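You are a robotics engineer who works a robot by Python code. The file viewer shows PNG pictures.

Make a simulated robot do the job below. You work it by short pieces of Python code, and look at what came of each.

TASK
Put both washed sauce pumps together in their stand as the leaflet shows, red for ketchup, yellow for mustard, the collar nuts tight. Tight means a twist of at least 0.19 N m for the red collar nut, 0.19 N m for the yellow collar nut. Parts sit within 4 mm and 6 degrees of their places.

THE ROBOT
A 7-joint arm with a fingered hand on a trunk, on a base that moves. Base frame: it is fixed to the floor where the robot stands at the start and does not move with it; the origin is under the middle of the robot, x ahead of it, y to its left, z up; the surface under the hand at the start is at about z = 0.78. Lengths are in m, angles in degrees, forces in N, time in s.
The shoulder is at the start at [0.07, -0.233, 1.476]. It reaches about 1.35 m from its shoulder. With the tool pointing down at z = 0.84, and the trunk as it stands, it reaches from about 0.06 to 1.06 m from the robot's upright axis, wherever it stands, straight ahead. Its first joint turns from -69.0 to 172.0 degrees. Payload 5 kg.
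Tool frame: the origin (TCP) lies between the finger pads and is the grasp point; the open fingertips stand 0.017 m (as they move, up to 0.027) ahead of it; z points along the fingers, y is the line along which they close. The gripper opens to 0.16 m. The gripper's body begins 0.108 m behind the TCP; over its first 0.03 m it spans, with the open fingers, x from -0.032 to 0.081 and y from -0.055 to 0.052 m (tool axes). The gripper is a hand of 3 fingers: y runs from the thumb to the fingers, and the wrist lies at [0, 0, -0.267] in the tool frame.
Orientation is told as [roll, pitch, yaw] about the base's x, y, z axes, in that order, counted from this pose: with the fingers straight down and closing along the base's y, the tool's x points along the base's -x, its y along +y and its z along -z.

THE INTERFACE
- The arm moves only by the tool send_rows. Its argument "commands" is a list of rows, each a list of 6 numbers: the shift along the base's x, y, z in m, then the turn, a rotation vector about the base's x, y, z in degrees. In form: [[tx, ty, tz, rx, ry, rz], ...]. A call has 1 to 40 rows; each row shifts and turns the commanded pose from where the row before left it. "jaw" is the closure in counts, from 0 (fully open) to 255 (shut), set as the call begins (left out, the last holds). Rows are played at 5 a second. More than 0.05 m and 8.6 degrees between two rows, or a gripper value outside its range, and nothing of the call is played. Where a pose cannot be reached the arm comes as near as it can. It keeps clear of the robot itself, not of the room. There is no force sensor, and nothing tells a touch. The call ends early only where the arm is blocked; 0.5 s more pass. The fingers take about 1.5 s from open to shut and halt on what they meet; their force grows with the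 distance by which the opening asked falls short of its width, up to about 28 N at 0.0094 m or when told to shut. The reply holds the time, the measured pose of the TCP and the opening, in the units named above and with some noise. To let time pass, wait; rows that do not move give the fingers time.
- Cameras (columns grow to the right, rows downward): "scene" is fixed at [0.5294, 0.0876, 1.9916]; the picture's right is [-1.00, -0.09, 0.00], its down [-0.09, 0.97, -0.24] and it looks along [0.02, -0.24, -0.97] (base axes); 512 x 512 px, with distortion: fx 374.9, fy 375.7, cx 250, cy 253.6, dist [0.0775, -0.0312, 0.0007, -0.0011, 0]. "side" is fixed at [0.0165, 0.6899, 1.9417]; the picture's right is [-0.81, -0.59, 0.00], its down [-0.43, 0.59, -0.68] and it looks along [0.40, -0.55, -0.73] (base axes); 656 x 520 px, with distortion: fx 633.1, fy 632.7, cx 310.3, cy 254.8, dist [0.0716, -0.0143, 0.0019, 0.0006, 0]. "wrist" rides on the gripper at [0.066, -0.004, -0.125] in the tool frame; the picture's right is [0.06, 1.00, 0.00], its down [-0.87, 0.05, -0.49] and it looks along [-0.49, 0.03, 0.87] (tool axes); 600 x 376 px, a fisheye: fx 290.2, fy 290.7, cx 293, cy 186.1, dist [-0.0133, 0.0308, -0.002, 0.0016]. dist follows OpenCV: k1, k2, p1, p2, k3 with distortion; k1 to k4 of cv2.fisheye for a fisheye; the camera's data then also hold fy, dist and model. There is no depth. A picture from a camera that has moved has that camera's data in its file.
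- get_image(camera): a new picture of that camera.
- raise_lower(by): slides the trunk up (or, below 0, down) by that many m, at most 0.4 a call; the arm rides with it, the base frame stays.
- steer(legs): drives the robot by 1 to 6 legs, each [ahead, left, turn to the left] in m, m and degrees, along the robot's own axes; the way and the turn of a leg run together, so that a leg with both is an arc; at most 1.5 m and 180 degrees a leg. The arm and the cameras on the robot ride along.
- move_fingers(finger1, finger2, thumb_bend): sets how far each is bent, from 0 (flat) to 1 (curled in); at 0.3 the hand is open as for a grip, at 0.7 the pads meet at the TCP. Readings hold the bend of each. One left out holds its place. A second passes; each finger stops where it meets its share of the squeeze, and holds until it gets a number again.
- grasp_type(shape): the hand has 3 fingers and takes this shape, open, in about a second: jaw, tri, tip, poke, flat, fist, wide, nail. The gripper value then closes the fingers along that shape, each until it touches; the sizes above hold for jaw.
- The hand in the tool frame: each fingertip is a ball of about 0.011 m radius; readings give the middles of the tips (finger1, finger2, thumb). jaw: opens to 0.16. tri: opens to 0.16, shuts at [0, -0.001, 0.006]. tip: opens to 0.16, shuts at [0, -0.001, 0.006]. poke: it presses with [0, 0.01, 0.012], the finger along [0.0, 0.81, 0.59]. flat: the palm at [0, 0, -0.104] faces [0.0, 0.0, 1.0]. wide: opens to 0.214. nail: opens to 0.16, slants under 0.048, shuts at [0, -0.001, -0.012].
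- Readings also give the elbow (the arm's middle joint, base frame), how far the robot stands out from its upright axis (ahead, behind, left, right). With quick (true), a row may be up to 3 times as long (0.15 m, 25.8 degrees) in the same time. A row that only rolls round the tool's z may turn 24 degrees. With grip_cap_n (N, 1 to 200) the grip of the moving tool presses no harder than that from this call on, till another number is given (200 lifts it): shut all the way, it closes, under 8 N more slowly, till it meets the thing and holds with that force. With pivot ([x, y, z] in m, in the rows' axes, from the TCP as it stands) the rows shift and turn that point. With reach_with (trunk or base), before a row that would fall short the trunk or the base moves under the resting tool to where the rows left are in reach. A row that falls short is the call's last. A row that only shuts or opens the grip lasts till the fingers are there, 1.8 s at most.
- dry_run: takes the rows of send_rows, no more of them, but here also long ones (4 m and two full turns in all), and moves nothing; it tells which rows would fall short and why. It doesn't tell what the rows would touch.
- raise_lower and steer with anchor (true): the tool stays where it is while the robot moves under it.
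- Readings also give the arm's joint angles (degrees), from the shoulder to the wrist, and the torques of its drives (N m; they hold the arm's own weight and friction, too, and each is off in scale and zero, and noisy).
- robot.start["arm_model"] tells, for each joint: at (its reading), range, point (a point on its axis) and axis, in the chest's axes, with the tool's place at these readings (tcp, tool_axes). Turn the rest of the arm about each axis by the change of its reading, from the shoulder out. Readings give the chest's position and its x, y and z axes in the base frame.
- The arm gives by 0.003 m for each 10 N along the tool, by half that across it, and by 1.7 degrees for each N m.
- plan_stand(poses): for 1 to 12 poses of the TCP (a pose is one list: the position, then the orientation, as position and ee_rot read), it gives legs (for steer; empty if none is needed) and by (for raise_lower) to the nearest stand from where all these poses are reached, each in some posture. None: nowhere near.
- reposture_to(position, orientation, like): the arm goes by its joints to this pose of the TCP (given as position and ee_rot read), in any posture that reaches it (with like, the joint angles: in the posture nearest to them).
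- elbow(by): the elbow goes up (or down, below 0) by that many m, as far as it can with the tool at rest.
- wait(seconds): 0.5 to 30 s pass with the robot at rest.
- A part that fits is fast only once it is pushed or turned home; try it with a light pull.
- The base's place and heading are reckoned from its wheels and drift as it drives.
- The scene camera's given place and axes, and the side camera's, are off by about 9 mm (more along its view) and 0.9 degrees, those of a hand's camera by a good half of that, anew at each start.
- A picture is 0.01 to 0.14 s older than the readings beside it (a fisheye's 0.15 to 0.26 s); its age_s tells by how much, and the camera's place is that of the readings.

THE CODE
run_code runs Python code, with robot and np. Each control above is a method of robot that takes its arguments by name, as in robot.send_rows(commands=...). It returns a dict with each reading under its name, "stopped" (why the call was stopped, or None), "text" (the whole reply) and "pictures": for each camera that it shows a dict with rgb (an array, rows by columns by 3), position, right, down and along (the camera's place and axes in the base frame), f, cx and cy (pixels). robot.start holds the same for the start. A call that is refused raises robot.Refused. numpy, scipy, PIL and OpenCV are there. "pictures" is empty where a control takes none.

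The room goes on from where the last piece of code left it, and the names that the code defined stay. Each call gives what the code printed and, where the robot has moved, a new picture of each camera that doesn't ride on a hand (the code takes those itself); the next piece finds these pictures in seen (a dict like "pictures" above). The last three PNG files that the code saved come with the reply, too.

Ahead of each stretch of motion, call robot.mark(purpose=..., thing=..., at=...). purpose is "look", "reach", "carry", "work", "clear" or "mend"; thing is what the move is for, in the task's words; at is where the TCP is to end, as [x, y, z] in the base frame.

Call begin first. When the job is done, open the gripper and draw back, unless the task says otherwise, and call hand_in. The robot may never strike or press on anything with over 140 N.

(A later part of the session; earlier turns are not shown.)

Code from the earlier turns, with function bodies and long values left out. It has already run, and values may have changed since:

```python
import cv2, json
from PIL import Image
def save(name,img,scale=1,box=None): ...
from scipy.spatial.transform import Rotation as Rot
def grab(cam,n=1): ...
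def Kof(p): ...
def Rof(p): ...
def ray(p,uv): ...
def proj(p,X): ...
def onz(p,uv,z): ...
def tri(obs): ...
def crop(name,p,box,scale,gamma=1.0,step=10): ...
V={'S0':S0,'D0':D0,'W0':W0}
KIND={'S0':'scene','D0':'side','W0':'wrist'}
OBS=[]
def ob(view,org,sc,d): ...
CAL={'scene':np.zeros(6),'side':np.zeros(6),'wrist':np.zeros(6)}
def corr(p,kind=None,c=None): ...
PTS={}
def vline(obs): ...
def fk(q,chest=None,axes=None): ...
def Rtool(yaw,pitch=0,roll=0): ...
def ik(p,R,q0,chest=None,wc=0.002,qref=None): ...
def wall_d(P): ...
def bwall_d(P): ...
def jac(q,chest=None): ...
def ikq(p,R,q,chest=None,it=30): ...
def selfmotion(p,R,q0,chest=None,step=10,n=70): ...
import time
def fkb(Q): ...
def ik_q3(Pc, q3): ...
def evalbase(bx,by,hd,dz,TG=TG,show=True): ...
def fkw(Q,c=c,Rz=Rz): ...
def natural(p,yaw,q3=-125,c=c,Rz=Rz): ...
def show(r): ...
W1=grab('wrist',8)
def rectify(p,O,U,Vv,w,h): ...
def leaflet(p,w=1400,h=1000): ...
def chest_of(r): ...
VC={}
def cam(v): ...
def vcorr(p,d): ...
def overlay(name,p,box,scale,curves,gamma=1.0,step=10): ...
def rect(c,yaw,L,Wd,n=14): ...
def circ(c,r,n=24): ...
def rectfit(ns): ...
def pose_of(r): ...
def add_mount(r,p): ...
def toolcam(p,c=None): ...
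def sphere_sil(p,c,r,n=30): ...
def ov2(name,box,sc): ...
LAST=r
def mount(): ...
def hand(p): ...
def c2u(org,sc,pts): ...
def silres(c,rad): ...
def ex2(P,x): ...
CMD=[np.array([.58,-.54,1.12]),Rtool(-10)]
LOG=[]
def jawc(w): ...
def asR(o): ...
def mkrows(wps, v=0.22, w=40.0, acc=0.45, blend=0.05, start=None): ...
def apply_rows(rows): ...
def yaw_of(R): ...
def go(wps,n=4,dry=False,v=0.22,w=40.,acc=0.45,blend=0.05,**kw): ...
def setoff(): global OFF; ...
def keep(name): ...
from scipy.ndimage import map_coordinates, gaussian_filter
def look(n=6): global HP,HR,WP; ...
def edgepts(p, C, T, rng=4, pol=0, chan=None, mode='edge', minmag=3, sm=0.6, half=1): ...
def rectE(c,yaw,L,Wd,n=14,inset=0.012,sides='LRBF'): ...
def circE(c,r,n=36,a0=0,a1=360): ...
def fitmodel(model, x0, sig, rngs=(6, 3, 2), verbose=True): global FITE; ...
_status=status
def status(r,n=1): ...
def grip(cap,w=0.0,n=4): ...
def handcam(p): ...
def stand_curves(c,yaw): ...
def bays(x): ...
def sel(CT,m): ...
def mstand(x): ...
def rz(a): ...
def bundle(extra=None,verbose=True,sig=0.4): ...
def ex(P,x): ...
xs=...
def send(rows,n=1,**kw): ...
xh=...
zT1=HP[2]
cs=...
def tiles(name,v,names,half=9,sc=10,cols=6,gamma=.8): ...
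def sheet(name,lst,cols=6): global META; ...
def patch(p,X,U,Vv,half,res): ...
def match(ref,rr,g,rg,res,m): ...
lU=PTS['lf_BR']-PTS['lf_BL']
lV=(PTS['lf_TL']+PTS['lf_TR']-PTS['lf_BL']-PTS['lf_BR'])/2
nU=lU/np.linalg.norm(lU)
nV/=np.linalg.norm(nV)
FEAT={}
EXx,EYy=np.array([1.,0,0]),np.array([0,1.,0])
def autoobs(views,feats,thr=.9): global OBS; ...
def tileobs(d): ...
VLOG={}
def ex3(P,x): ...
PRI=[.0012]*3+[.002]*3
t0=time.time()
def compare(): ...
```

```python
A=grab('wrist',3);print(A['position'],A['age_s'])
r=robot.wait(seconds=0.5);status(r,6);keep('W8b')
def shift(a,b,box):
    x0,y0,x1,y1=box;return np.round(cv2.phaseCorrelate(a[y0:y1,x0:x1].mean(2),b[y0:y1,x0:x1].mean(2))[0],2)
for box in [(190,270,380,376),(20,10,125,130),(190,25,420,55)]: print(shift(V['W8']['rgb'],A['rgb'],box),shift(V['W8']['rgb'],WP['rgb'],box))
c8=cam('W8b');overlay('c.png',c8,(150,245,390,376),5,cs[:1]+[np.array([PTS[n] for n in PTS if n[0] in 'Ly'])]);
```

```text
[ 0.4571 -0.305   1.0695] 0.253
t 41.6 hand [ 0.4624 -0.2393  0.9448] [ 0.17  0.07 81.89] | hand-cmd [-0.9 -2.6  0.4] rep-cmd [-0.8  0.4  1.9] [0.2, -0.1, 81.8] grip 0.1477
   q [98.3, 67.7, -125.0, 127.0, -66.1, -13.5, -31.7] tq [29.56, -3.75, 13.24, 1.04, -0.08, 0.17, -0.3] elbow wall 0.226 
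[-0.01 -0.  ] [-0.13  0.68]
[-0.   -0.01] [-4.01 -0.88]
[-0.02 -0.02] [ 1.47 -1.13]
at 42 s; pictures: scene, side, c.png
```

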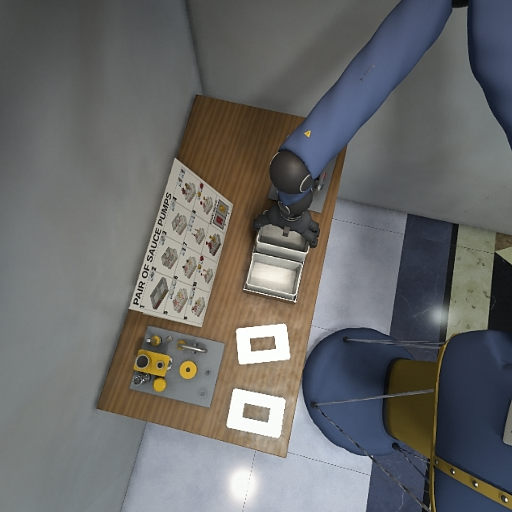

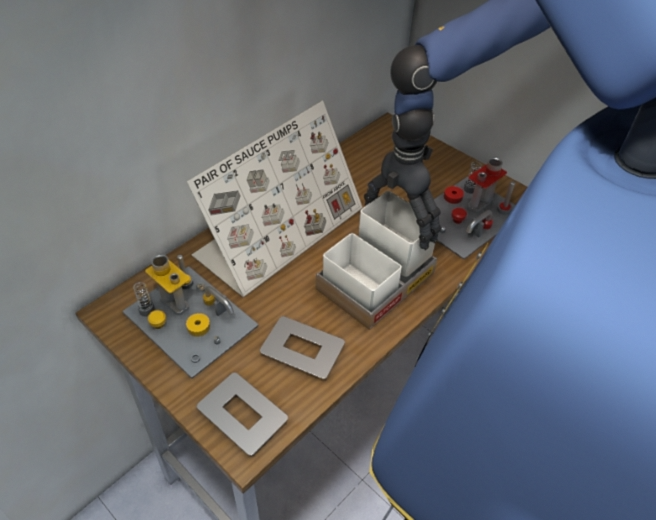

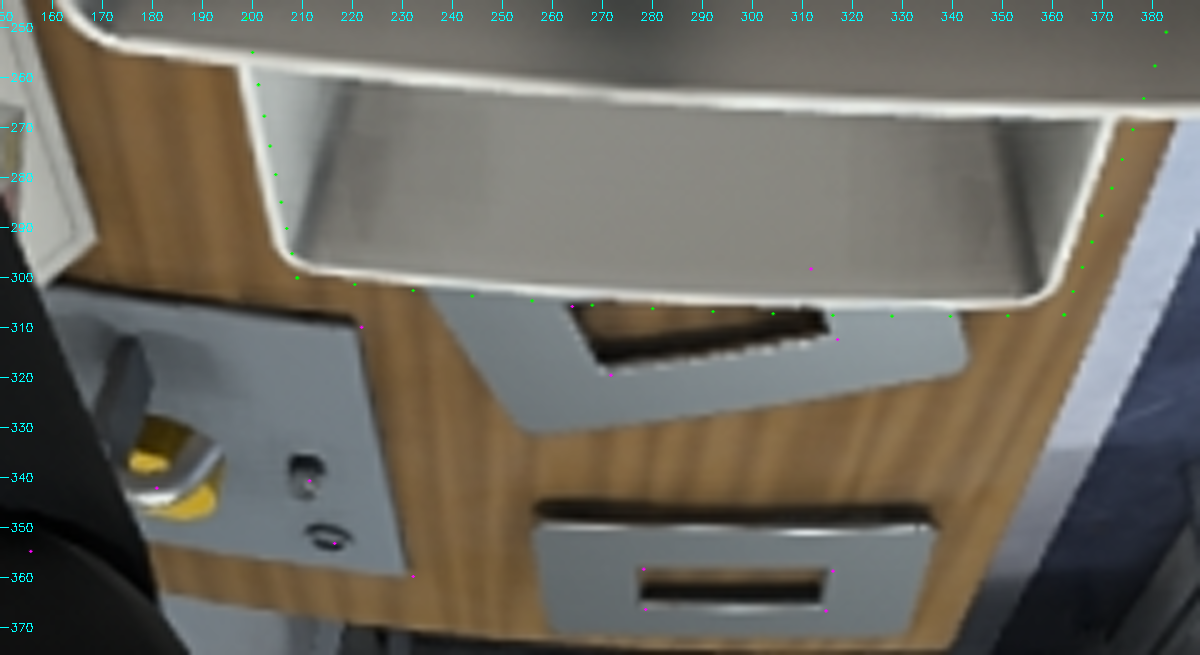

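```python
def status(r,n=1,settle=True):
    if settle:
        st=r['stopped'];r=robot.wait(seconds=0.5);r['stopped']=st
    return _status(r,n)
def send(rows,n=1,settle=True,**kw):
    rows=np.array(rows,float).reshape(-1,6)
    for i in range(0,len(rows),40):
        part=rows[i:i+40];r=robot.send_rows(commands=[[float(a) for a in x] for x in part],**kw);apply_rows(part)
        extra=[l for l in r['text'].split('\n') if l.split(':')[0] not in ('t','position','ee_rot','grip_width','shape','bend','fingertips','joint angles','joint torques','elbow','trunk travel left (down, up)','robot x, y, heading','stands out','chest position','chest axes',"joints allow a turn about the tool's z of")]
        if extra: print('  >>',extra)
        if r['stopped']: break
    return status(r,n,settle)
def grip(cap,w=0.0,n=4,settle=False): return send([[0]*6],n,settle=settle,jaw=jawc(w),grip_cap_n=cap)
def keep(name):
    V[name]=WP;KIND[name]='wrist';VLOG[name]=(np.array(LAST['position']),LAST['ee_rot'],CMD[0].copy())
keep('W8b')
STALE={'W1','W2','W3','W4','W5','W6','W7','W8'}
def bundle(extra=None,verbose=True,sig=0.3):
    cnt={}
    for v,n,uv in OBS: cnt[n]=cnt.get(n,0)+1
    names=sorted(n for n in cnt if cnt[n]>1)
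    X=np.array([PTS[n] if n in PTS else tri([(cam(v),uv) for v,m,uv in OBS if m==n])[0] for n in names])
    ks=['scene','side','wrist']; idx={n:i for i,n in enumerate(names)};byv={}
    for v,n,uv in OBS:
        if n in idx: byv.setdefault(v,[]).append((idx[n],uv))
    byv={v:(np.array([i for i,_ in l]),np.array([u for _,u in l])) for v,l in byv.items()}
    wv=[v for v in byv if KIND[v]=='wrist'];o=18+6*len(wv)
    pri=np.concatenate([[.005,.005,.0007,.001,.001,.006] if v=='W0' else ([.0025]*3+[.003]*3 if v in STALE else PRI) for v in wv])
    x=np.r_[np.concatenate([CAL[k] for k in ks]),np.concatenate([VC.get(v,np.zeros(6)) for v in wv]),X.ravel()]
    def pv(v,c,d,Xv):
        p=corr(V[v],c=c)
        if d is not None: p=vcorr(p,d)
        return proj(p,Xv)
    def fe(x): return np.r_[x[:12]/np.tile([.007,.007,.012,.01,.01,.01],2),x[12:18]/np.array([.004,.004,.006,.008,.008,.008]),x[18:o]/pri,extra({n:x[o+3*i:o+3*i+3] for n,i in idx.items()},x)]
    h=1e-6;Je=None
    for it in range(5):
        X=x[o:].reshape(-1,3);Js=[];rs=[]
        for v,(I,U) in byv.items():
            a=6*ks.index(KIND[v]);c=x[a:a+6];b=18+6*wv.index(v) if v in wv else None;d=x[b:b+6] if b else None
            u0=pv(v,c,d,X[I]);J=np.zeros((len(I),2,len(x)))
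            for k in range(6):
                e=np.eye(6)[k]*h;J[:,:,a+k]=(pv(v,c+e,d,X[I])-u0)/h
                if b: J[:,:,b+k]=(pv(v,c,d+e,X[I])-u0)/h
            for k in range(3): J[np.arange(len(I)),:,o+3*I+k]=(pv(v,c,d,X[I]+np.eye(3)[k]*h)-u0)/h
            sg=np.array([sig*(.6 if names[i][0]=='F' else 1.3) for i in I])[:,None];r=(u0-U)/sg;wgt=1/np.sqrt(1+(r**2).sum(1,keepdims=True)/6)
            Js.append((J*(wgt/sg)[:,:,None]).reshape(-1,len(x)));rs.append((r*wgt).ravel())
        r0=fe(x)
        if it in (0,2): Je=np.array([(fe(x+np.eye(1,len(x),k)[0]*h)-r0)/h for k in range(len(x))]).T
        J=np.vstack(Js+[Je]);r=np.concatenate(rs+[r0]);Hh=J.T@J+np.eye(len(x));x=x-np.linalg.solve(Hh,J.T@r)
    for i,k in enumerate(ks): CAL[k]=x[6*i:6*i+6]
    for i,v in enumerate(wv): VC[v]=x[18+6*i:][:6]
    for n,i in idx.items(): PTS[n]=x[o:].reshape(-1,3)[i]
    cov=np.sqrt(np.diag(np.linalg.inv(Hh)))
    print('rms',np.sqrt(np.mean(r**2)))
    for k in ks: print(k,np.round(CAL[k][:3]*1000,1),np.round(np.degrees(CAL[k][3:]),2))
    print(' wrist sd',(cov[12:15]*1000).round(1),np.degrees(cov[15:18]).round(2),'camera in tool',toolcam(W1)['position'])
def track(v_new,v_old,names):
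    # carry hand-picked points from an older view to a newer one by matching patches on their level plane
    a,b=cam(v_old),cam(v_new);k=0
    for v,n,uv in list(OBS):
        if v==v_old and (names is None or n in names) and n in PTS and n[0]!='F' and not any(o[0]==v_new and o[1]==n for o in OBS):
            X=onz(a,uv,PTS[n][2])[0];g0,r0=patch(a,X,EXx,EYy,33,.0005);g1,r1=patch(b,X,EXx,EYy,33,.0005)
            if g0 is None or g1 is None: continue
            m=match(g0,r0,g1,r1,.0005,15)
            if m and m[0]>.9: OBS.append((v_new,n,proj(b,X+[*m[1],0])[0]));k+=1
    return k
FEAT={n:(PTS.get(n,f[0]),)+f[1:] for n,f in FEAT.items()}
autoobs(['D0','S0','W0','W1','W2','W4','W5','W6','W7','W8','W8b'],FEAT);print(track('W8b','W8',None))
PRI=[.0006]*3+[.0012]*3
bundle(ex3);compare()
```

```text
{'D0': 95, 'S0': 8, 'W0': 28, 'W1': 71, 'W2': 26, 'W4': 32, 'W5': 19, 'W6': 43, 'W7': 7, 'W8': 31, 'W8b': 27}
10
rms 0.4508419584814865
scene [ 1.6 -0.5  7.6] [-0.4  -0.28 -0.26]
side [0.2 4.8 3.4] [-0.62 -0.24 -0.37]
wrist [-5.3  1.9  7. ] [-0.06 -0.04 -0.69]
 wrist sd [0.5 0.4 0.8] [0.06 0.1  0.14] camera in tool [ 0.0606 -0.0089 -0.1198]
W0 [ 0.4038 -0.5621  1.1215] true-cam [1.7 4.7 0.1] true-rep [-0.5  2.6 -1.2] true-cmd [-0.5  2.6 -1.2] rot-cam [ 0.03 -0.03 -0.03] rot-rep [-0.1   0.17 -0.21]
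W1 [ 0.3396 -0.3764  1.1219] true-cam [1.5 1.5 0.5] true-rep [-0.2 -0.7 -2.4] true-cmd [-0.2 -0.7 -2.4] rot-cam [-0.01 -0.   -0.04] rot-rep [-0.29  0.02  0.02]
W2 [ 0.5813 -0.5421  1.1168] true-cam [ 3.2 -2.5 -0.6] true-rep [ 1.  -2.  -3.1] true-cmd [ 1.3 -2.1 -3.2] rot-cam [-0.15  0.01 -0.07] rot-rep [-0.13 -0.1  -0.05]
W4 [ 0.4777 -0.1226  0.9372] true-cam [ 0.4  0.3 -0.1] true-rep [-0.9 -0.1 -1. ] true-cmd [-0.9 -0.4 -0.8] rot-cam [-0.    0.07  0.04] rot-rep [-0.22  0.15 -0.1 ]
W5 [ 0.4813 -0.1217  0.8787] true-cam [ 1.6 -0.3 -0.6] true-rep [ 0.3 -0.3 -2.1] true-cmd [-0.7 -0.8 -0.2] rot-cam [-0.03  0.15 -0.06] rot-rep [-0.19  0.26  0.  ]
W6 [ 0.482  -0.1225  0.9417] true-cam [-0.   0.  -1.6] true-rep [ 0.1 -0.5 -2.8] true-cmd [-0.6 -1.4 -2.8] rot-cam [-0.   -0.16  0.03] rot-rep [-0.04 -0.    0.15]
W8 [ 0.4619 -0.2407  0.9499] true-cam [-0.  -1.3  5.6] true-rep [-0.2 -4.3  4.1] true-cmd [-1.4 -3.9  5.5] rot-cam [-0.18  0.04  0.02] rot-rep [0.03 0.33 0.11]
W7 [ 0.7173 -0.4949  0.9342] true-cam [ 0.8 -0.3 -0.6] true-rep [ 0.4 -1.6 -1.3] true-cmd [ 0.1 -2.4 -2.1] rot-cam [-0.04  0.06  0.03] rot-rep [ 0.02  0.28 -0.13]
W8b [ 0.4619 -0.2392  0.9447] true-cam [-0.5  0.1 -0.2] true-rep [-0.6 -2.9 -1.6] true-cmd [-1.4 -2.5  0.2] rot-cam [ 0.02  0.01 -0.01] rot-rep [-0.01  0.15  0.08]
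at 42 s; pictures: none, as the robot has not moved
```

```python
cW1,cD0,cS0,cW2,cW0=cam('W1'),cam('D0'),cam('S0'),cam('W2'),cam('W0')
xs=fitmodel(lambda x:mstand(x)+[(cam(v),*sel(rectE(bays(x)[1],x[2],x[4],x[5],n=12,sides='RF'),np.r_[0:9,20:24]),dict(pol=-1,minmag=1.5)) for v in ('W4','W5','W6')],xs,[.003,.003,.3,.005,.005,.005,.003],rngs=(3,1.5,1.5))
bayL,bayR=bays(xs);YS=xs[2];print(bayL,bayR,[PTS[n] for n in ('sx_BR','sx_FR','sx_FL')])
c8=cam('W8b')
xt=fitmodel(lambda x:[(c8,*rectE(x[:3],x[3],.148,.098),dict(minmag=1.0))],[*(HP+rz(yaw_of(HR))@xh[:3]),YS],[.005,.005,.003,2],rngs=(3,2,2))
m=(PTS['sx_BR']+PTS['sx_FR'])/2;print('bay from crosses',rz(-YS)@(bayR-m))
d=bayR-xt[:3];d[2]=0;dy=YS-xt[3];print(d,dy)
setoff();y=yaw_of(CMD[1])+dy;p=HP+d
if np.linalg.norm(d)<.004:
    go([([p[0],p[1],0.933],y,0.04),([p[0],p[1],0.91],y,0.05),([p[0],p[1],zT1+0.0075],y,0.05)],blend=0.004,n=6)
    keep('W9');c9=cam('W9')
    xt=fitmodel(lambda x:[(c9,*rectE(x[:3],x[3],.148,.098),dict(minmag=1.0))],[*(HP+rz(yaw_of(HR))@xh[:3]),YS],[.005,.005,.003,2],rngs=(3,2,2))
    overlay('a.png',c9,(0,0,600,376),2,[rect(xt[:3],xt[3],.148,.098),rect([*bayL[:2],.897],YS,.148,.098)],step=20,gamma=.8);
```

```text
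fit [ 0.4726 -0.1815 -7.861   0.7849  0.1527  0.1026  0.0579] n [12, 12, 4, 24, 24, 36, 36, 6, 6, 8, 8, 12] med res 0.10 sd [0.0001 0.0001 0.0874 0.0004 0.0003 0.0005 0.0001]
[ 0.4805 -0.1241  0.7849] [ 0.4646 -0.2389  0.7849] [array([ 0.5363, -0.3051,  0.8318]), array([ 0.377 , -0.2829,  0.8315]), array([ 0.4087, -0.0571,  0.8314])]
fit [ 0.4617 -0.2392  0.9559 -8.2061] n [42] med res 0.21 sd [0.0001 0.0001 0.0001 0.0824]
bay from crosses [ 0.0004  0.0557 -0.0467]
[0.003  0.0003 0.    ] 0.34517278543459096
t 43.9 hand [ 0.4649 -0.2376  0.8847] [-0.08 -0.1  82.26] | hand-cmd [-1.3 -1.1  1.6] rep-cmd [-0.8  0.6  1.8] [0.0, -0.1, 82.2] grip 0.1476
   q [89.6, 66.1, -122.6, 122.7, -61.5, -17.4, -35.4] tq [26.56, -0.68, 11.9, 2.98, 0.97, 0.81, -0.43] elbow wall 0.234 
fit [ 0.4648 -0.2377  0.8964 -7.737 ] n [44] med res 0.30 sd [0.0001 0.0001 0.0001 0.0842]
at 44 s; pictures: scene, side, a.png
```

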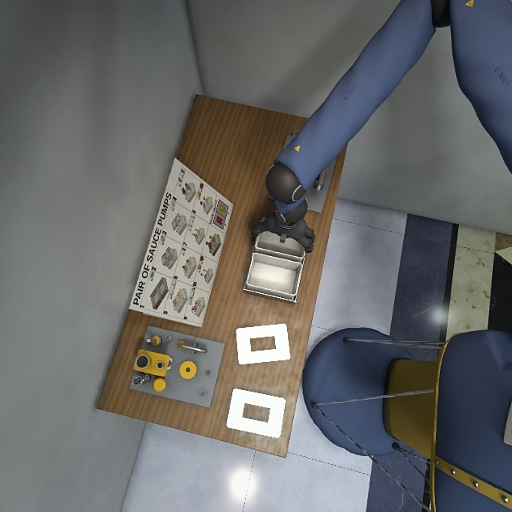

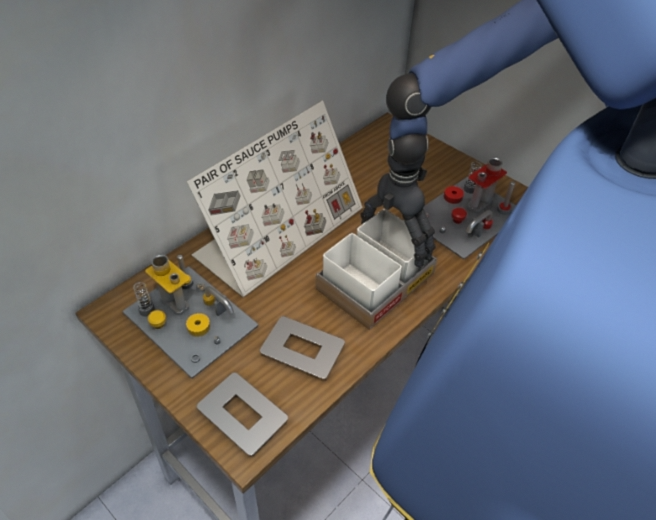

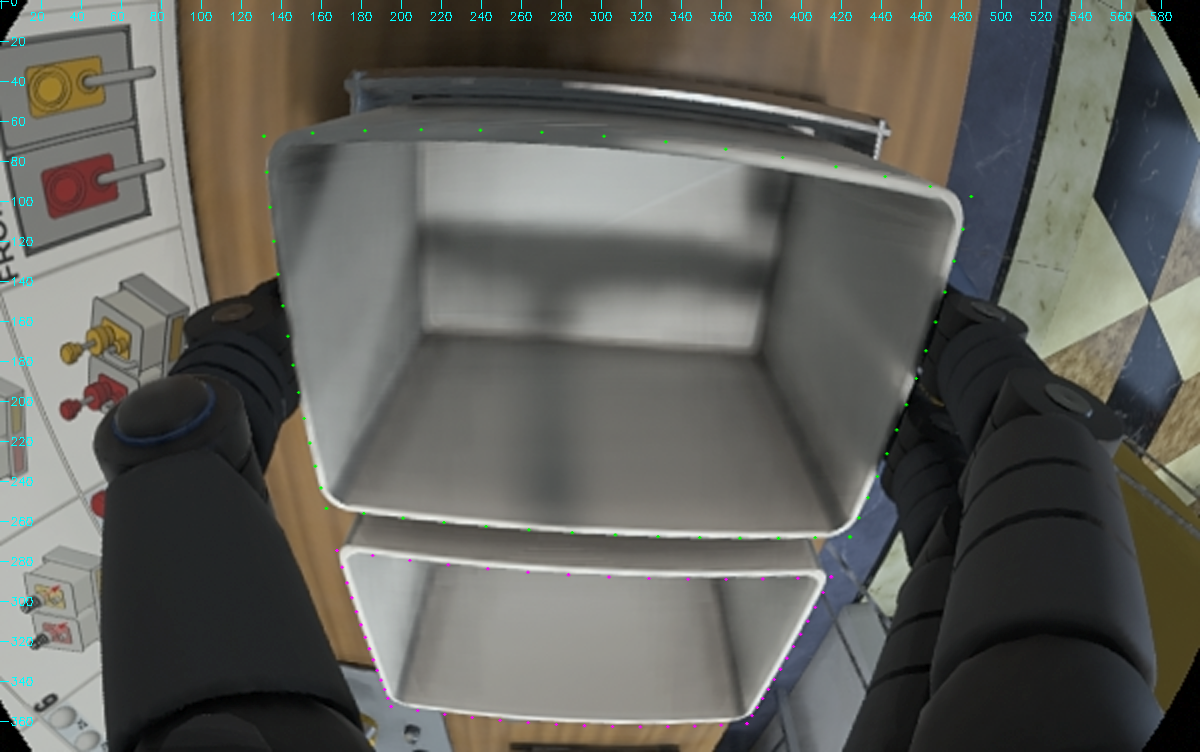

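```python
setoff()
robot.mark(purpose='clear',thing='near jar',at=[float(HP[0]),float(HP[1]),0.945])
send([[0]*6],jaw=0,settle=False)
go([([HP[0],HP[1],0.945],yaw_of(CMD[1]))],jaw=0,n=6)
keep('W10');c10=cam('W10')
def mtub(c,x,sides='LRBF'): return (c,*rectE(x[:3],x[3],.1456,.0956,sides=sides),dict(minmag=1.0,pol=1,mode='ridge'))
tR=fitmodel(lambda x:[mtub(c10,x)],[*bayR[:2],.896,YS],[.005,.005,.003,2],rngs=(3,2,2))
tL=fitmodel(lambda x:[mtub(c10,x)],[*bayL[:2],.896,YS],[.005,.005,.003,2],rngs=(3,2,2))
overlay('a.png',c10,(150,20,450,340),3.5,[rect(tR[:3],tR[3],.1456,.0956),rect(tL[:3],tL[3],.1456,.0956)],step=20)
crop('b.png',V['W6'],(420,25,600,195),6,gamma=.7)
crop('c.png',c10,(230,290,370,376),8,gamma=.6);
```

```text
t 45.2 hand [ 0.4669 -0.2356  0.8823] [-0.12 -0.14 82.29] | hand-cmd [ 0.6  0.9 -0.8] rep-cmd [0.6 1.3 0.7] [0.0, -0.2, 82.3] grip 0.1599
   q [89.4, 66.0, -122.7, 122.5, -61.3, -17.5, -35.6] tq [29.25, 1.86, 13.08, 0.99, 0.07, -0.11, -0.19] elbow wall 0.236 
t 46.9 hand [ 0.4668 -0.2358  0.9413] [-0.09 -0.02 82.4 ] | hand-cmd [-1.4 -1.3 -2.1] rep-cmd [-1.1 -0.3 -0.2] [0.0, -0.2, 82.3] grip 0.1598
   q [94.7, 67.8, -120.9, 126.3, -67.0, -14.1, -32.6] tq [28.96, -2.27, 13.89, 0.8, -0.16, 0.12, -0.44] elbow wall 0.225 
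fit [ 0.4648 -0.2374  0.8963 -7.8729] n [51] med res 0.20 sd [0.0001 0.0001 0.0001 0.0851]
fit [ 0.4802 -0.1263  0.8961 -7.6935] n [56] med res 0.10 sd [0.0001 0.0001 0.0001 0.0906]
at 47 s; pictures: scene, side, a.png, b.png, c.png
```

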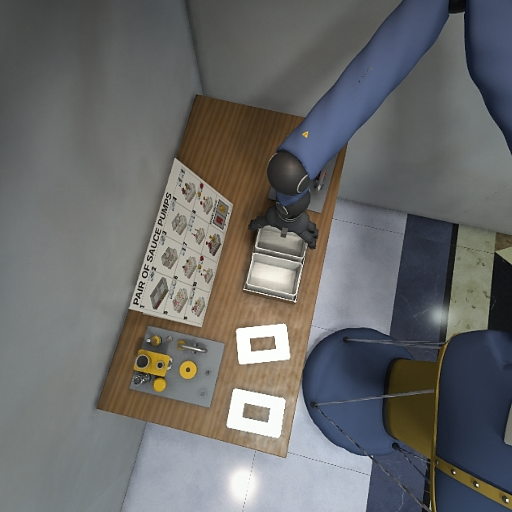

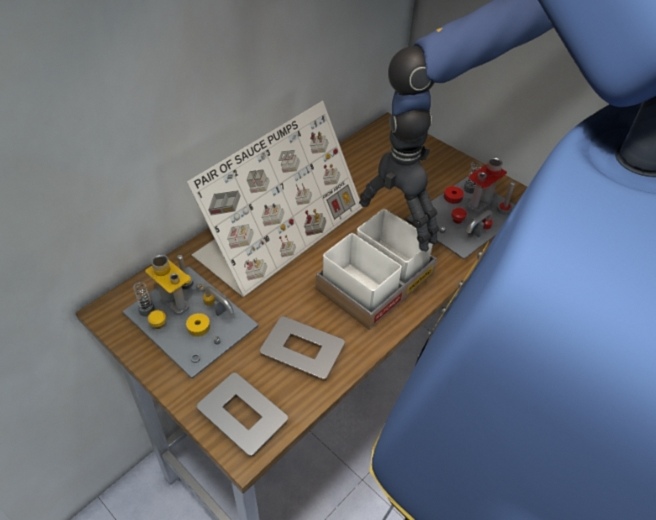

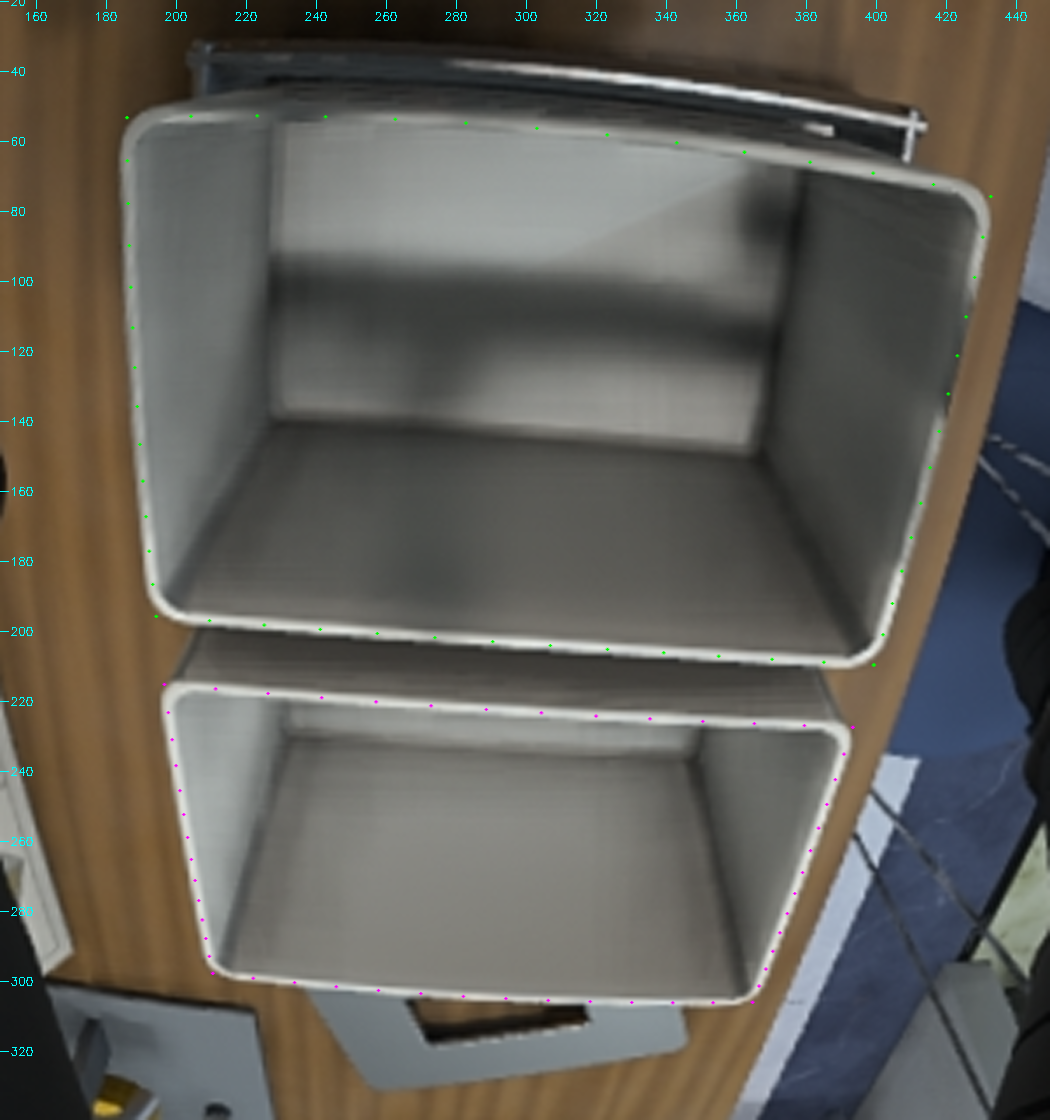

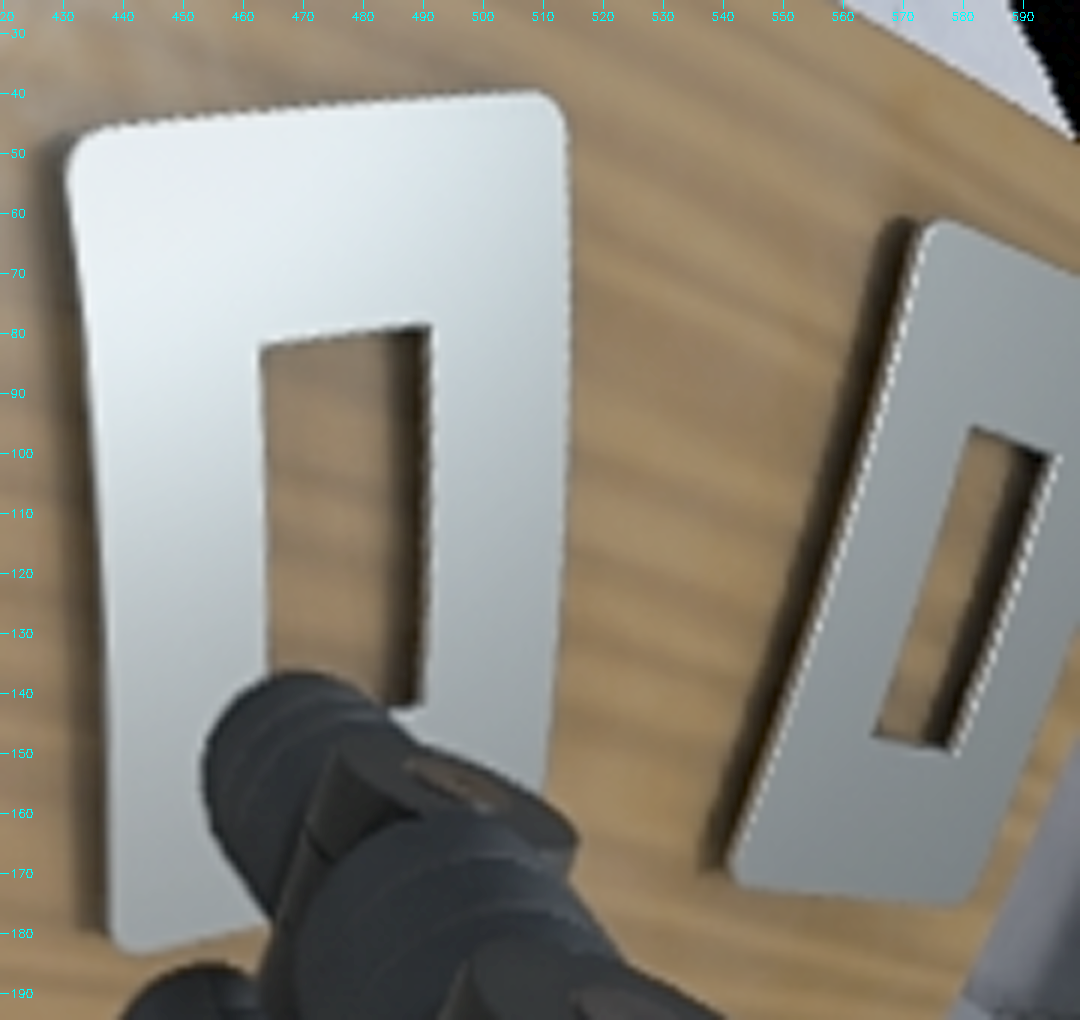

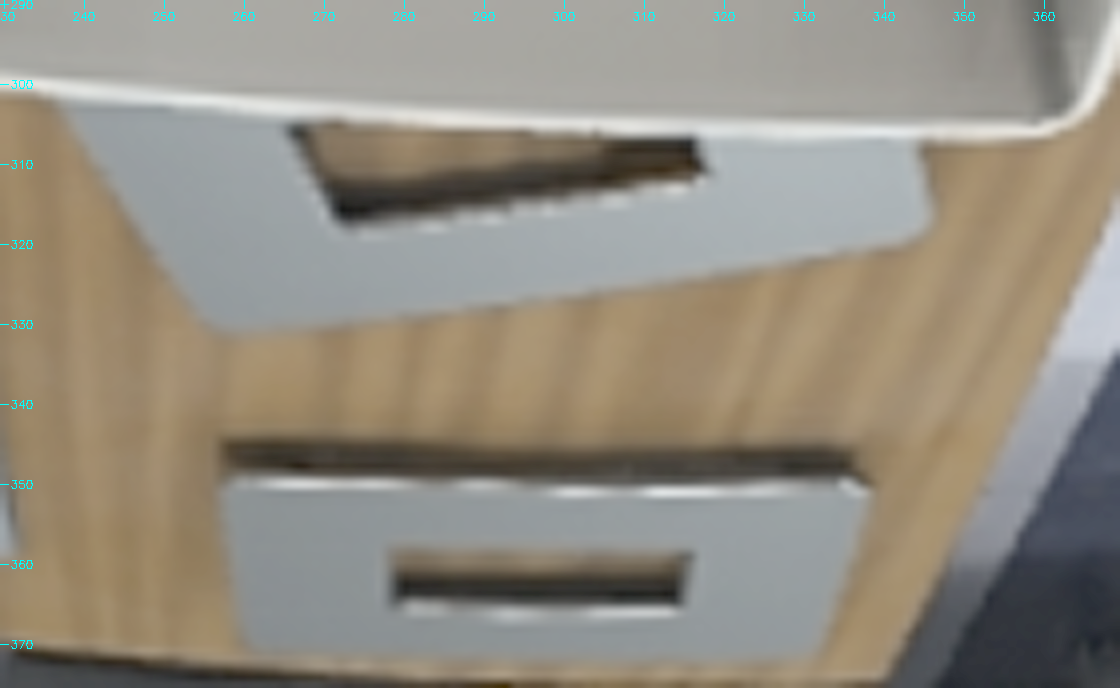

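```python
print(track('W10','W8b',None))
def lidE(x,hole=False,**k): return rectE(x[:3],x[3],*(x[6:8] if hole else x[4:6]),inset=.006 if hole else .014,**k)
def vis(c,CT,box=None):
    return CT
def mlid(x,views):
    out=[]
    for v in views:
        c=cam(v);ch=[-.5,0,1.5]
        out+=[(c,*lidE(x),dict(pol=-1,minmag=6,chan=ch)),(c,*lidE(x,True,n=8),dict(pol=1,minmag=6,chan=ch))]
    return out
l1=fitmodel(lambda x:mlid(x,['W6','W5','W4','W10','D0','W1']),[*rectfit(['L1d','L1a','L1b','L1c'])[0],12,.156,.108,.076,.038],[.003,.003,.003,2,.004,.004,.003,.003],rngs=(4,2,1.5))
l2=fitmodel(lambda x:mlid(x,['W6','W4','W10','W8b','D0','W1']),[*rectfit(['L2d','L2a','L2b','L2c'])[0],-5,*l1[4:]],[.003,.003,.003,2,.004,.004,.003,.003],rngs=(4,2,1.5))
cs=[rect(l[:3],l[3],*l[4:6],24) for l in (l1,l2)]+[rect(l[:3],l[3],*l[6:8]) for l in (l1,l2)]
overlay('a.png',cam('W6'),(420,25,600,195),6,cs,gamma=.7);overlay('b.png',cam('D0'),(185,305,355,465),6,cs);
for n in ('rt_BL','yt_FL','lf_BL','lf_BR'): print(n,PTS[n])
```

```text
9
fit [ 0.4948  0.076   0.7881 11.1713  0.1574  0.1083  0.0759  0.0382] n [46, 25, 35, 32, 39, 28, 32, 22, 56, 32, 30, 16] med res 0.10 sd [0.0001 0.0001 0.0001 0.0611 0.0002 0.0001 0.0001 0.0001]
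fit [ 0.4973  0.2715  0.788  -5.0073  0.1588  0.1088  0.0764  0.0365] n [42, 32, 38, 31, 53, 32, 54, 32, 56, 32, 56, 32] med res 0.19 sd [0.0001 0.0001 0.0001 0.1011 0.0001 0.0002 0.0002 0.0003]
rt_BL [ 0.5212 -0.4061  0.7829]
yt_FL [0.6354 0.2732 0.7829]
lf_BL [0.6904 0.0452 0.7819]
lf_BR [ 0.6358 -0.3721  0.7822]
at 47 s; pictures: a.png, b.png
```

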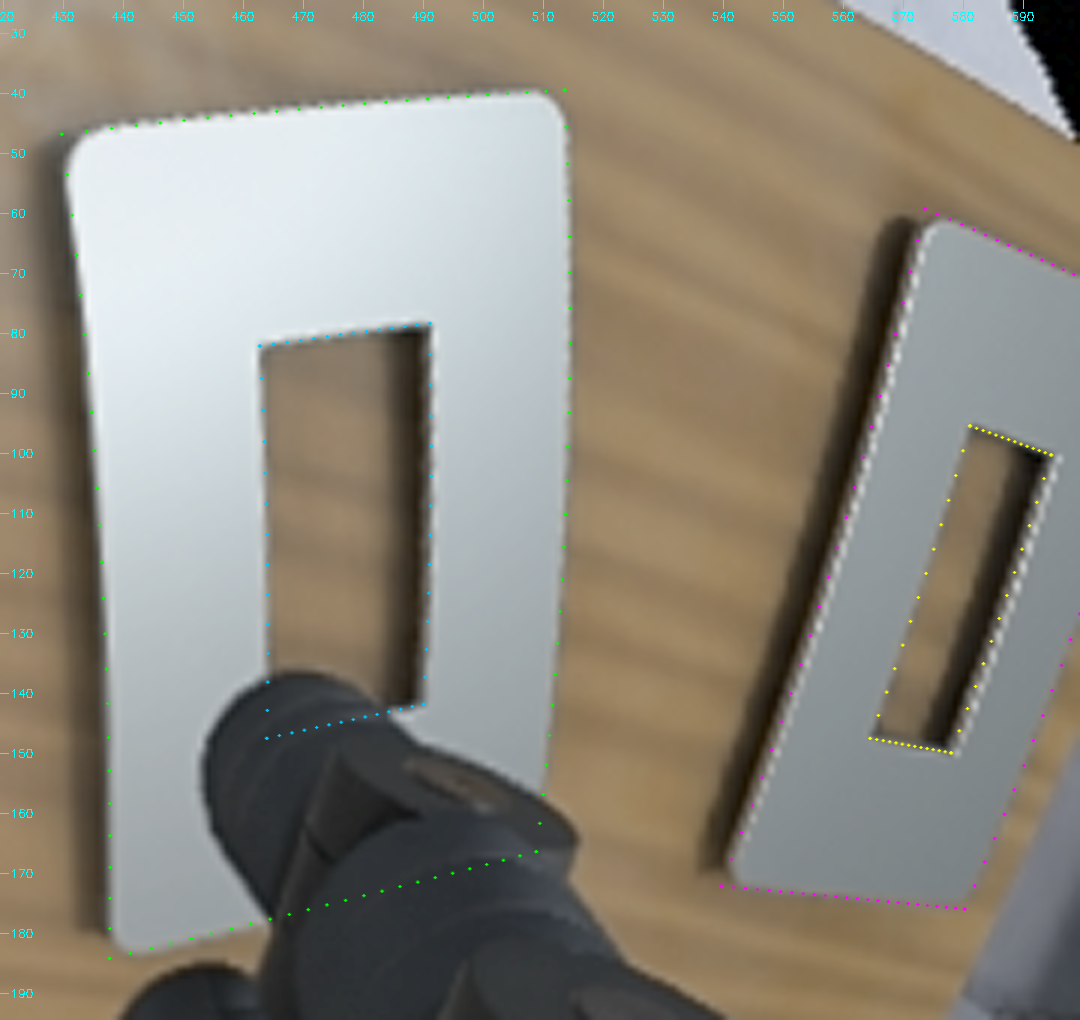

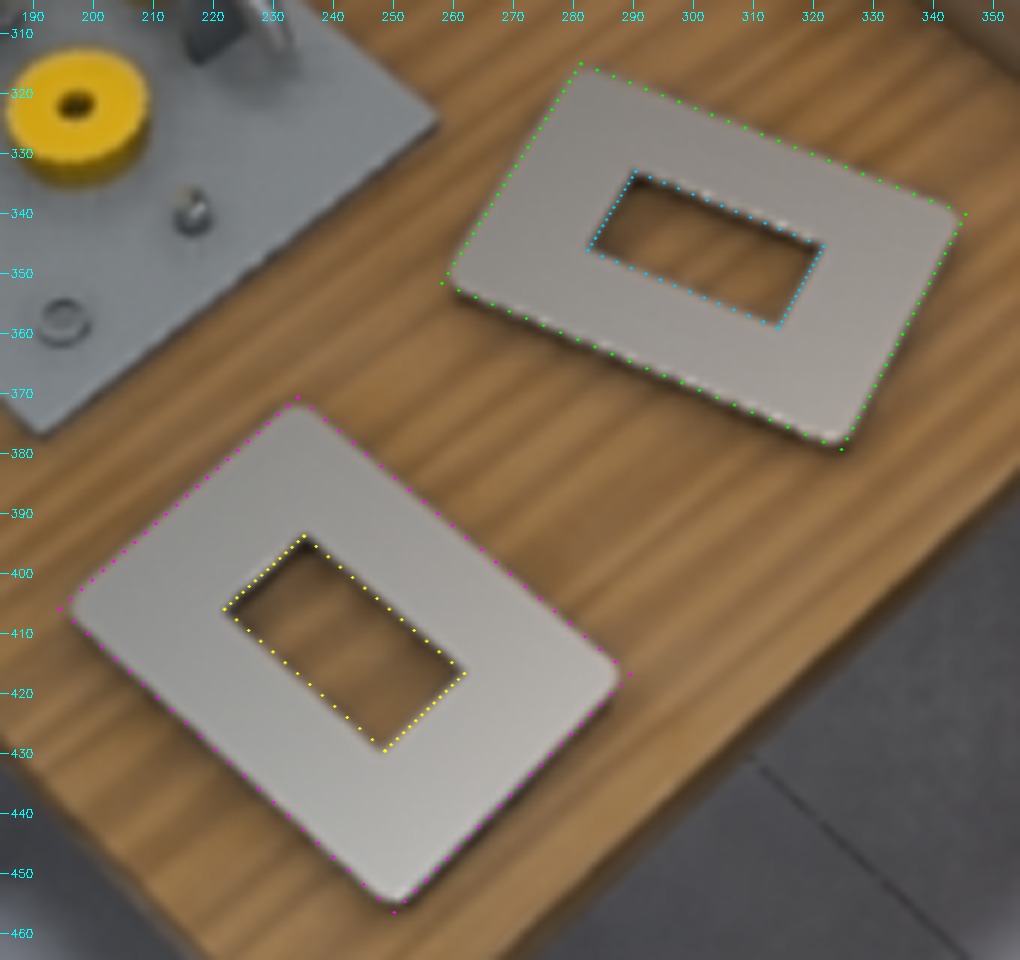

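```python
def jaww(w): return int(round(np.clip(255*(1-w/0.214),0,255)))
setoff()
robot.mark(purpose='reach',thing='near lid',at=[float(l1[0]),float(l1[1]),0.796])
r=robot.grasp_type(shape='wide');print(r['fingertips'],r['grip_width'])
go([([l1[0]-0.003,l1[1]-0.02,0.945],l1[3]+88),([l1[0],l1[1],0.845],l1[3]+90)],jaw=jaww(0.176),n=6,blend=0.07)
print(LAST['fingertips']);keep('W11');c11=cam('W11')
ch=[-.5,0,1.5]
def mlid1(c,x,dims=(.158,.108,.076,.038),pol=(-1,1)):
    y=np.r_[x[:4],dims];return [(c,*lidE(y),dict(pol=pol[0],minmag=4,chan=ch)),(c,*lidE(y,True,n=8),dict(pol=pol[1],minmag=4,chan=ch))]
la=fitmodel(lambda x:mlid1(c11,x),l1[:4],[.004,.004,.003,2],rngs=(6,3,2))
overlay('a.png',c11,(0,0,600,376),2,[rect(la[:3],la[3],.158,.108),rect(la[:3],la[3],.076,.038)],step=20,gamma=.8);
```

```text
[[0.0153, 0.1177, -0.0107], [-0.0153, 0.1179, -0.0106], [0.0005, -0.1189, -0.0153]] 0.2127
t 51.2 hand [0.4957 0.0774 0.8454] [ -0.27   0.16 101.08] | hand-cmd [-0.5  0.  -1.7] rep-cmd [-1.5  1.5  0.4] [-0.3, -0.1, 101.0] grip 0.1775
   q [82.1, 29.3, -118.7, 120.8, -64.7, -22.5, -18.2] tq [41.72, 1.49, 12.7, 2.94, -0.14, 0.14, -0.32] elbow wall 0.501 
[[0.0149, 0.0994, 0.0007], [-0.015, 0.0991, 0.001], [-0.0004, -0.0998, 0.0001]]
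fit [ 0.4956  0.0774  0.7888 11.0779] n [56, 32] med res 0.13 sd [0.     0.0001 0.0001 0.0674]
at 51 s; pictures: scene, side, a.png
```

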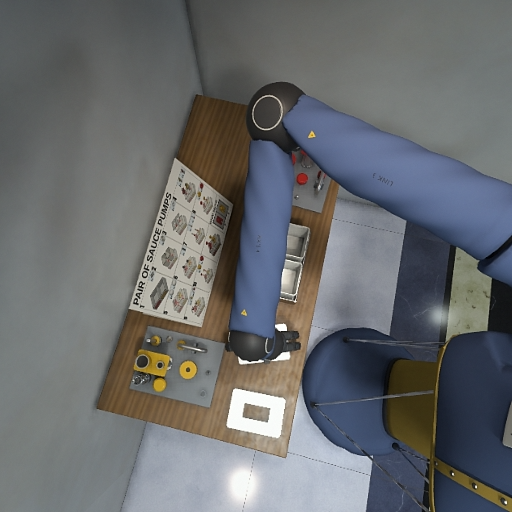

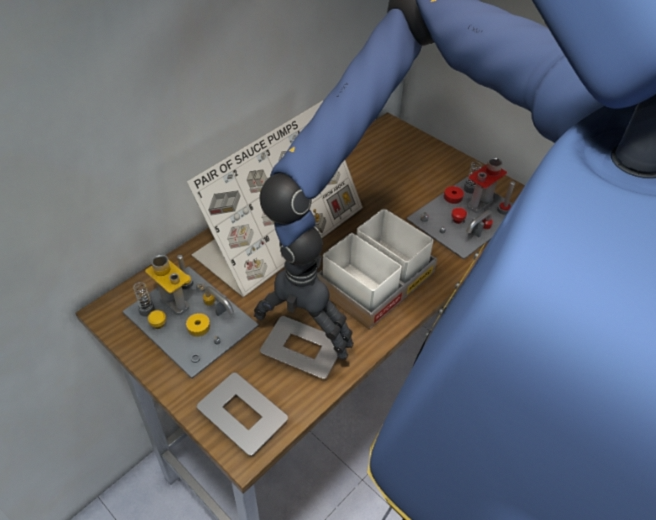

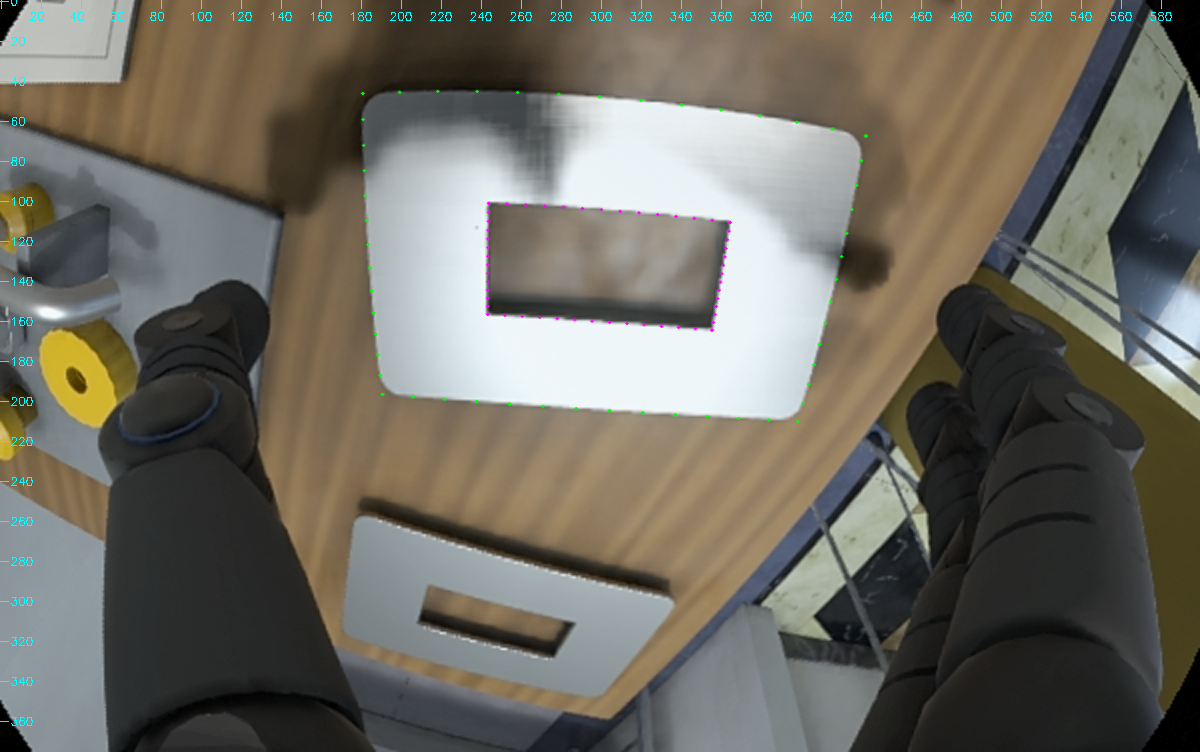

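```python
def ortho(p,x0,x1,y0,y1,z,res=.001):
    X,Y=np.meshgrid(np.arange(x0,x1,res),np.arange(y0,y1,res));uv=proj(p,np.c_[X.ravel(),Y.ravel(),np.full(X.size,z)]).reshape(*X.shape,2).astype(np.float32)
    return cv2.remap(p['rgb'].astype(np.float32),uv[...,0],uv[...,1],cv2.INTER_CUBIC)
def sweep(a,b,box,zs):
    out=[]
    for z in zs:
        A,B=[ortho(p,*box,z).mean(2) for p in (a,b)];A,B=[gaussian_filter(g,1.5)-gaussian_filter(g,7) for g in (A,B)];out.append((A*B).sum()/np.sqrt((A*A).sum()*(B*B).sum()))
    return zs[np.argmax(out)].round(4),round(float(max(out)),2)
zs=np.arange(.77,.79,.0005)
for a,b,box in [('W2','W0',(.54,.61,-.62,-.45)),('W2','W1',(.54,.61,-.62,-.45)),('W7','W0',(.54,.61,-.62,-.47)),('W7','W1',(.54,.61,-.62,-.47)),('W11','D0',(.42,.56,.155,.2)),('W10','W1',(.575,.63,-.33,-.2)),('W10','D0',(.575,.63,-.33,-.2))]:
    print(a,b,sweep(cam(a),cam(b),box,zs))
crop('a.png',WP,(160,235,350,360),6,gamma=.55);crop('b.png',WP,(0,50,150,250),5,gamma=.7);
```

```text
W2 W0 (np.float64(0.7765), 0.92)
W2 W1 (np.float64(0.777), 0.92)
W7 W0 (np.float64(0.7775), 0.13)
W7 W1 (np.float64(0.777), 0.12)
W11 D0 (np.float64(0.7765), 0.97)
W10 W1 (np.float64(0.77), 0.62)
W10 D0 (np.float64(0.77), 0.49)
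at 51 s; pictures: a.png, b.png
```

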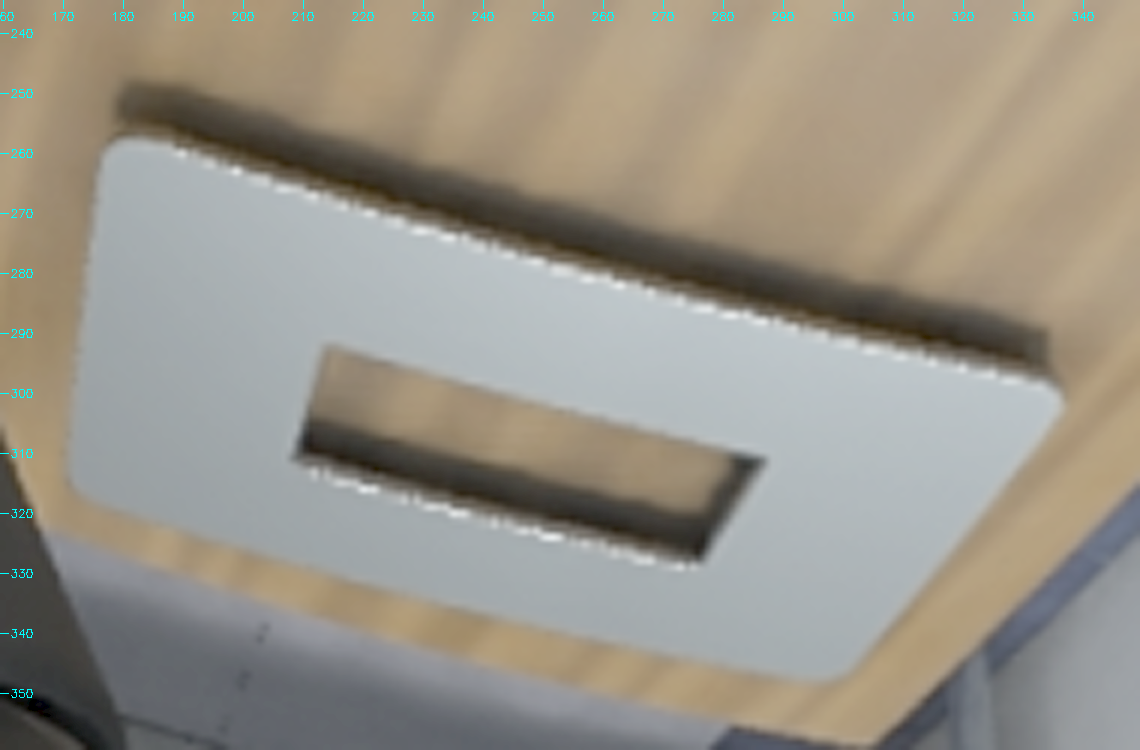

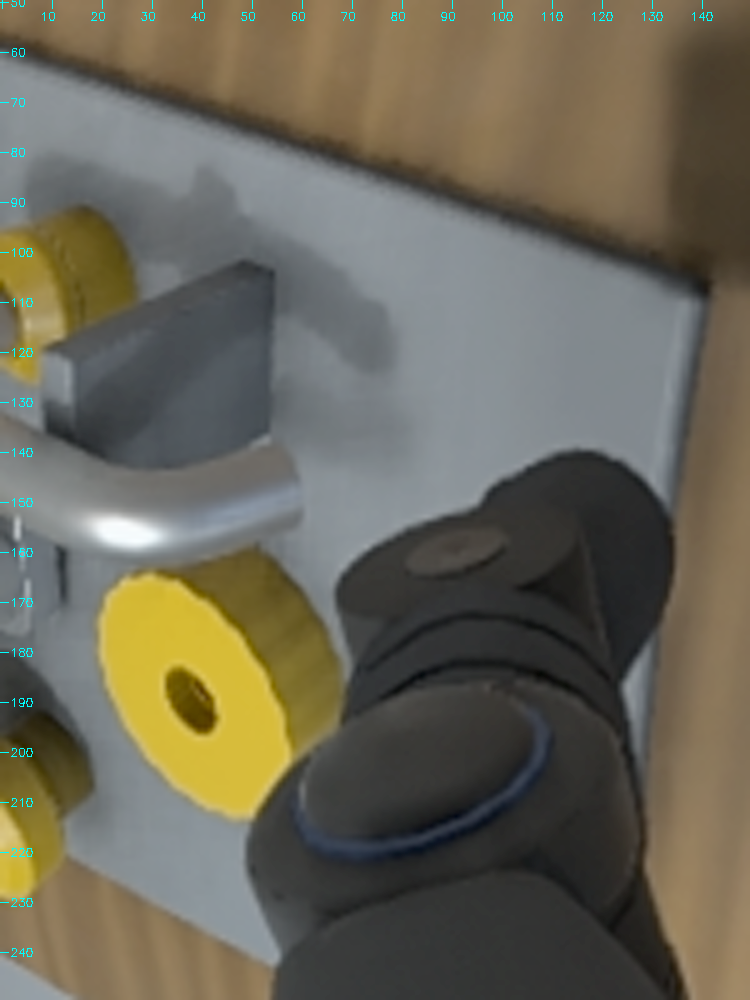

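```python
ZT=0.7768
setoff()
go([([la[0],la[1],0.7940],la[3]+90)],v=0.08,jaw=jaww(0.168),n=4)
print(LAST['fingertips'])
hc=handcam(WP);xh=fitmodel(lambda x:mlid1(hc,x),[0,0,la[2]-HP[2],90],[.004,.004,.003,2],rngs=(6,3,2))
```

```text
t 52.9 hand [0.4976 0.0761 0.7943] [ -0.08   0.05 101.13] | hand-cmd [ 1.5 -1.3 -1.3] rep-cmd [-0.5  0.4 -1. ] [-0.1, 0.0, 101.0] grip 0.1628
   q [77.9, 28.9, -119.7, 116.3, -61.8, -25.0, -22.5] tq [42.72, 2.08, 13.22, 4.07, -0.11, 0.21, -0.36] elbow wall 0.504 
[[0.0152, 0.0938, 0.0053], [-0.0151, 0.0948, 0.0052], [-0.0001, -0.0959, 0.003]]
fit [ 0.0011  0.0009 -0.0051 89.9961] n [54, 32] med res 0.20 sd [0.0001 0.     0.0001 0.0517]
at 53 s; pictures: scene, side
```

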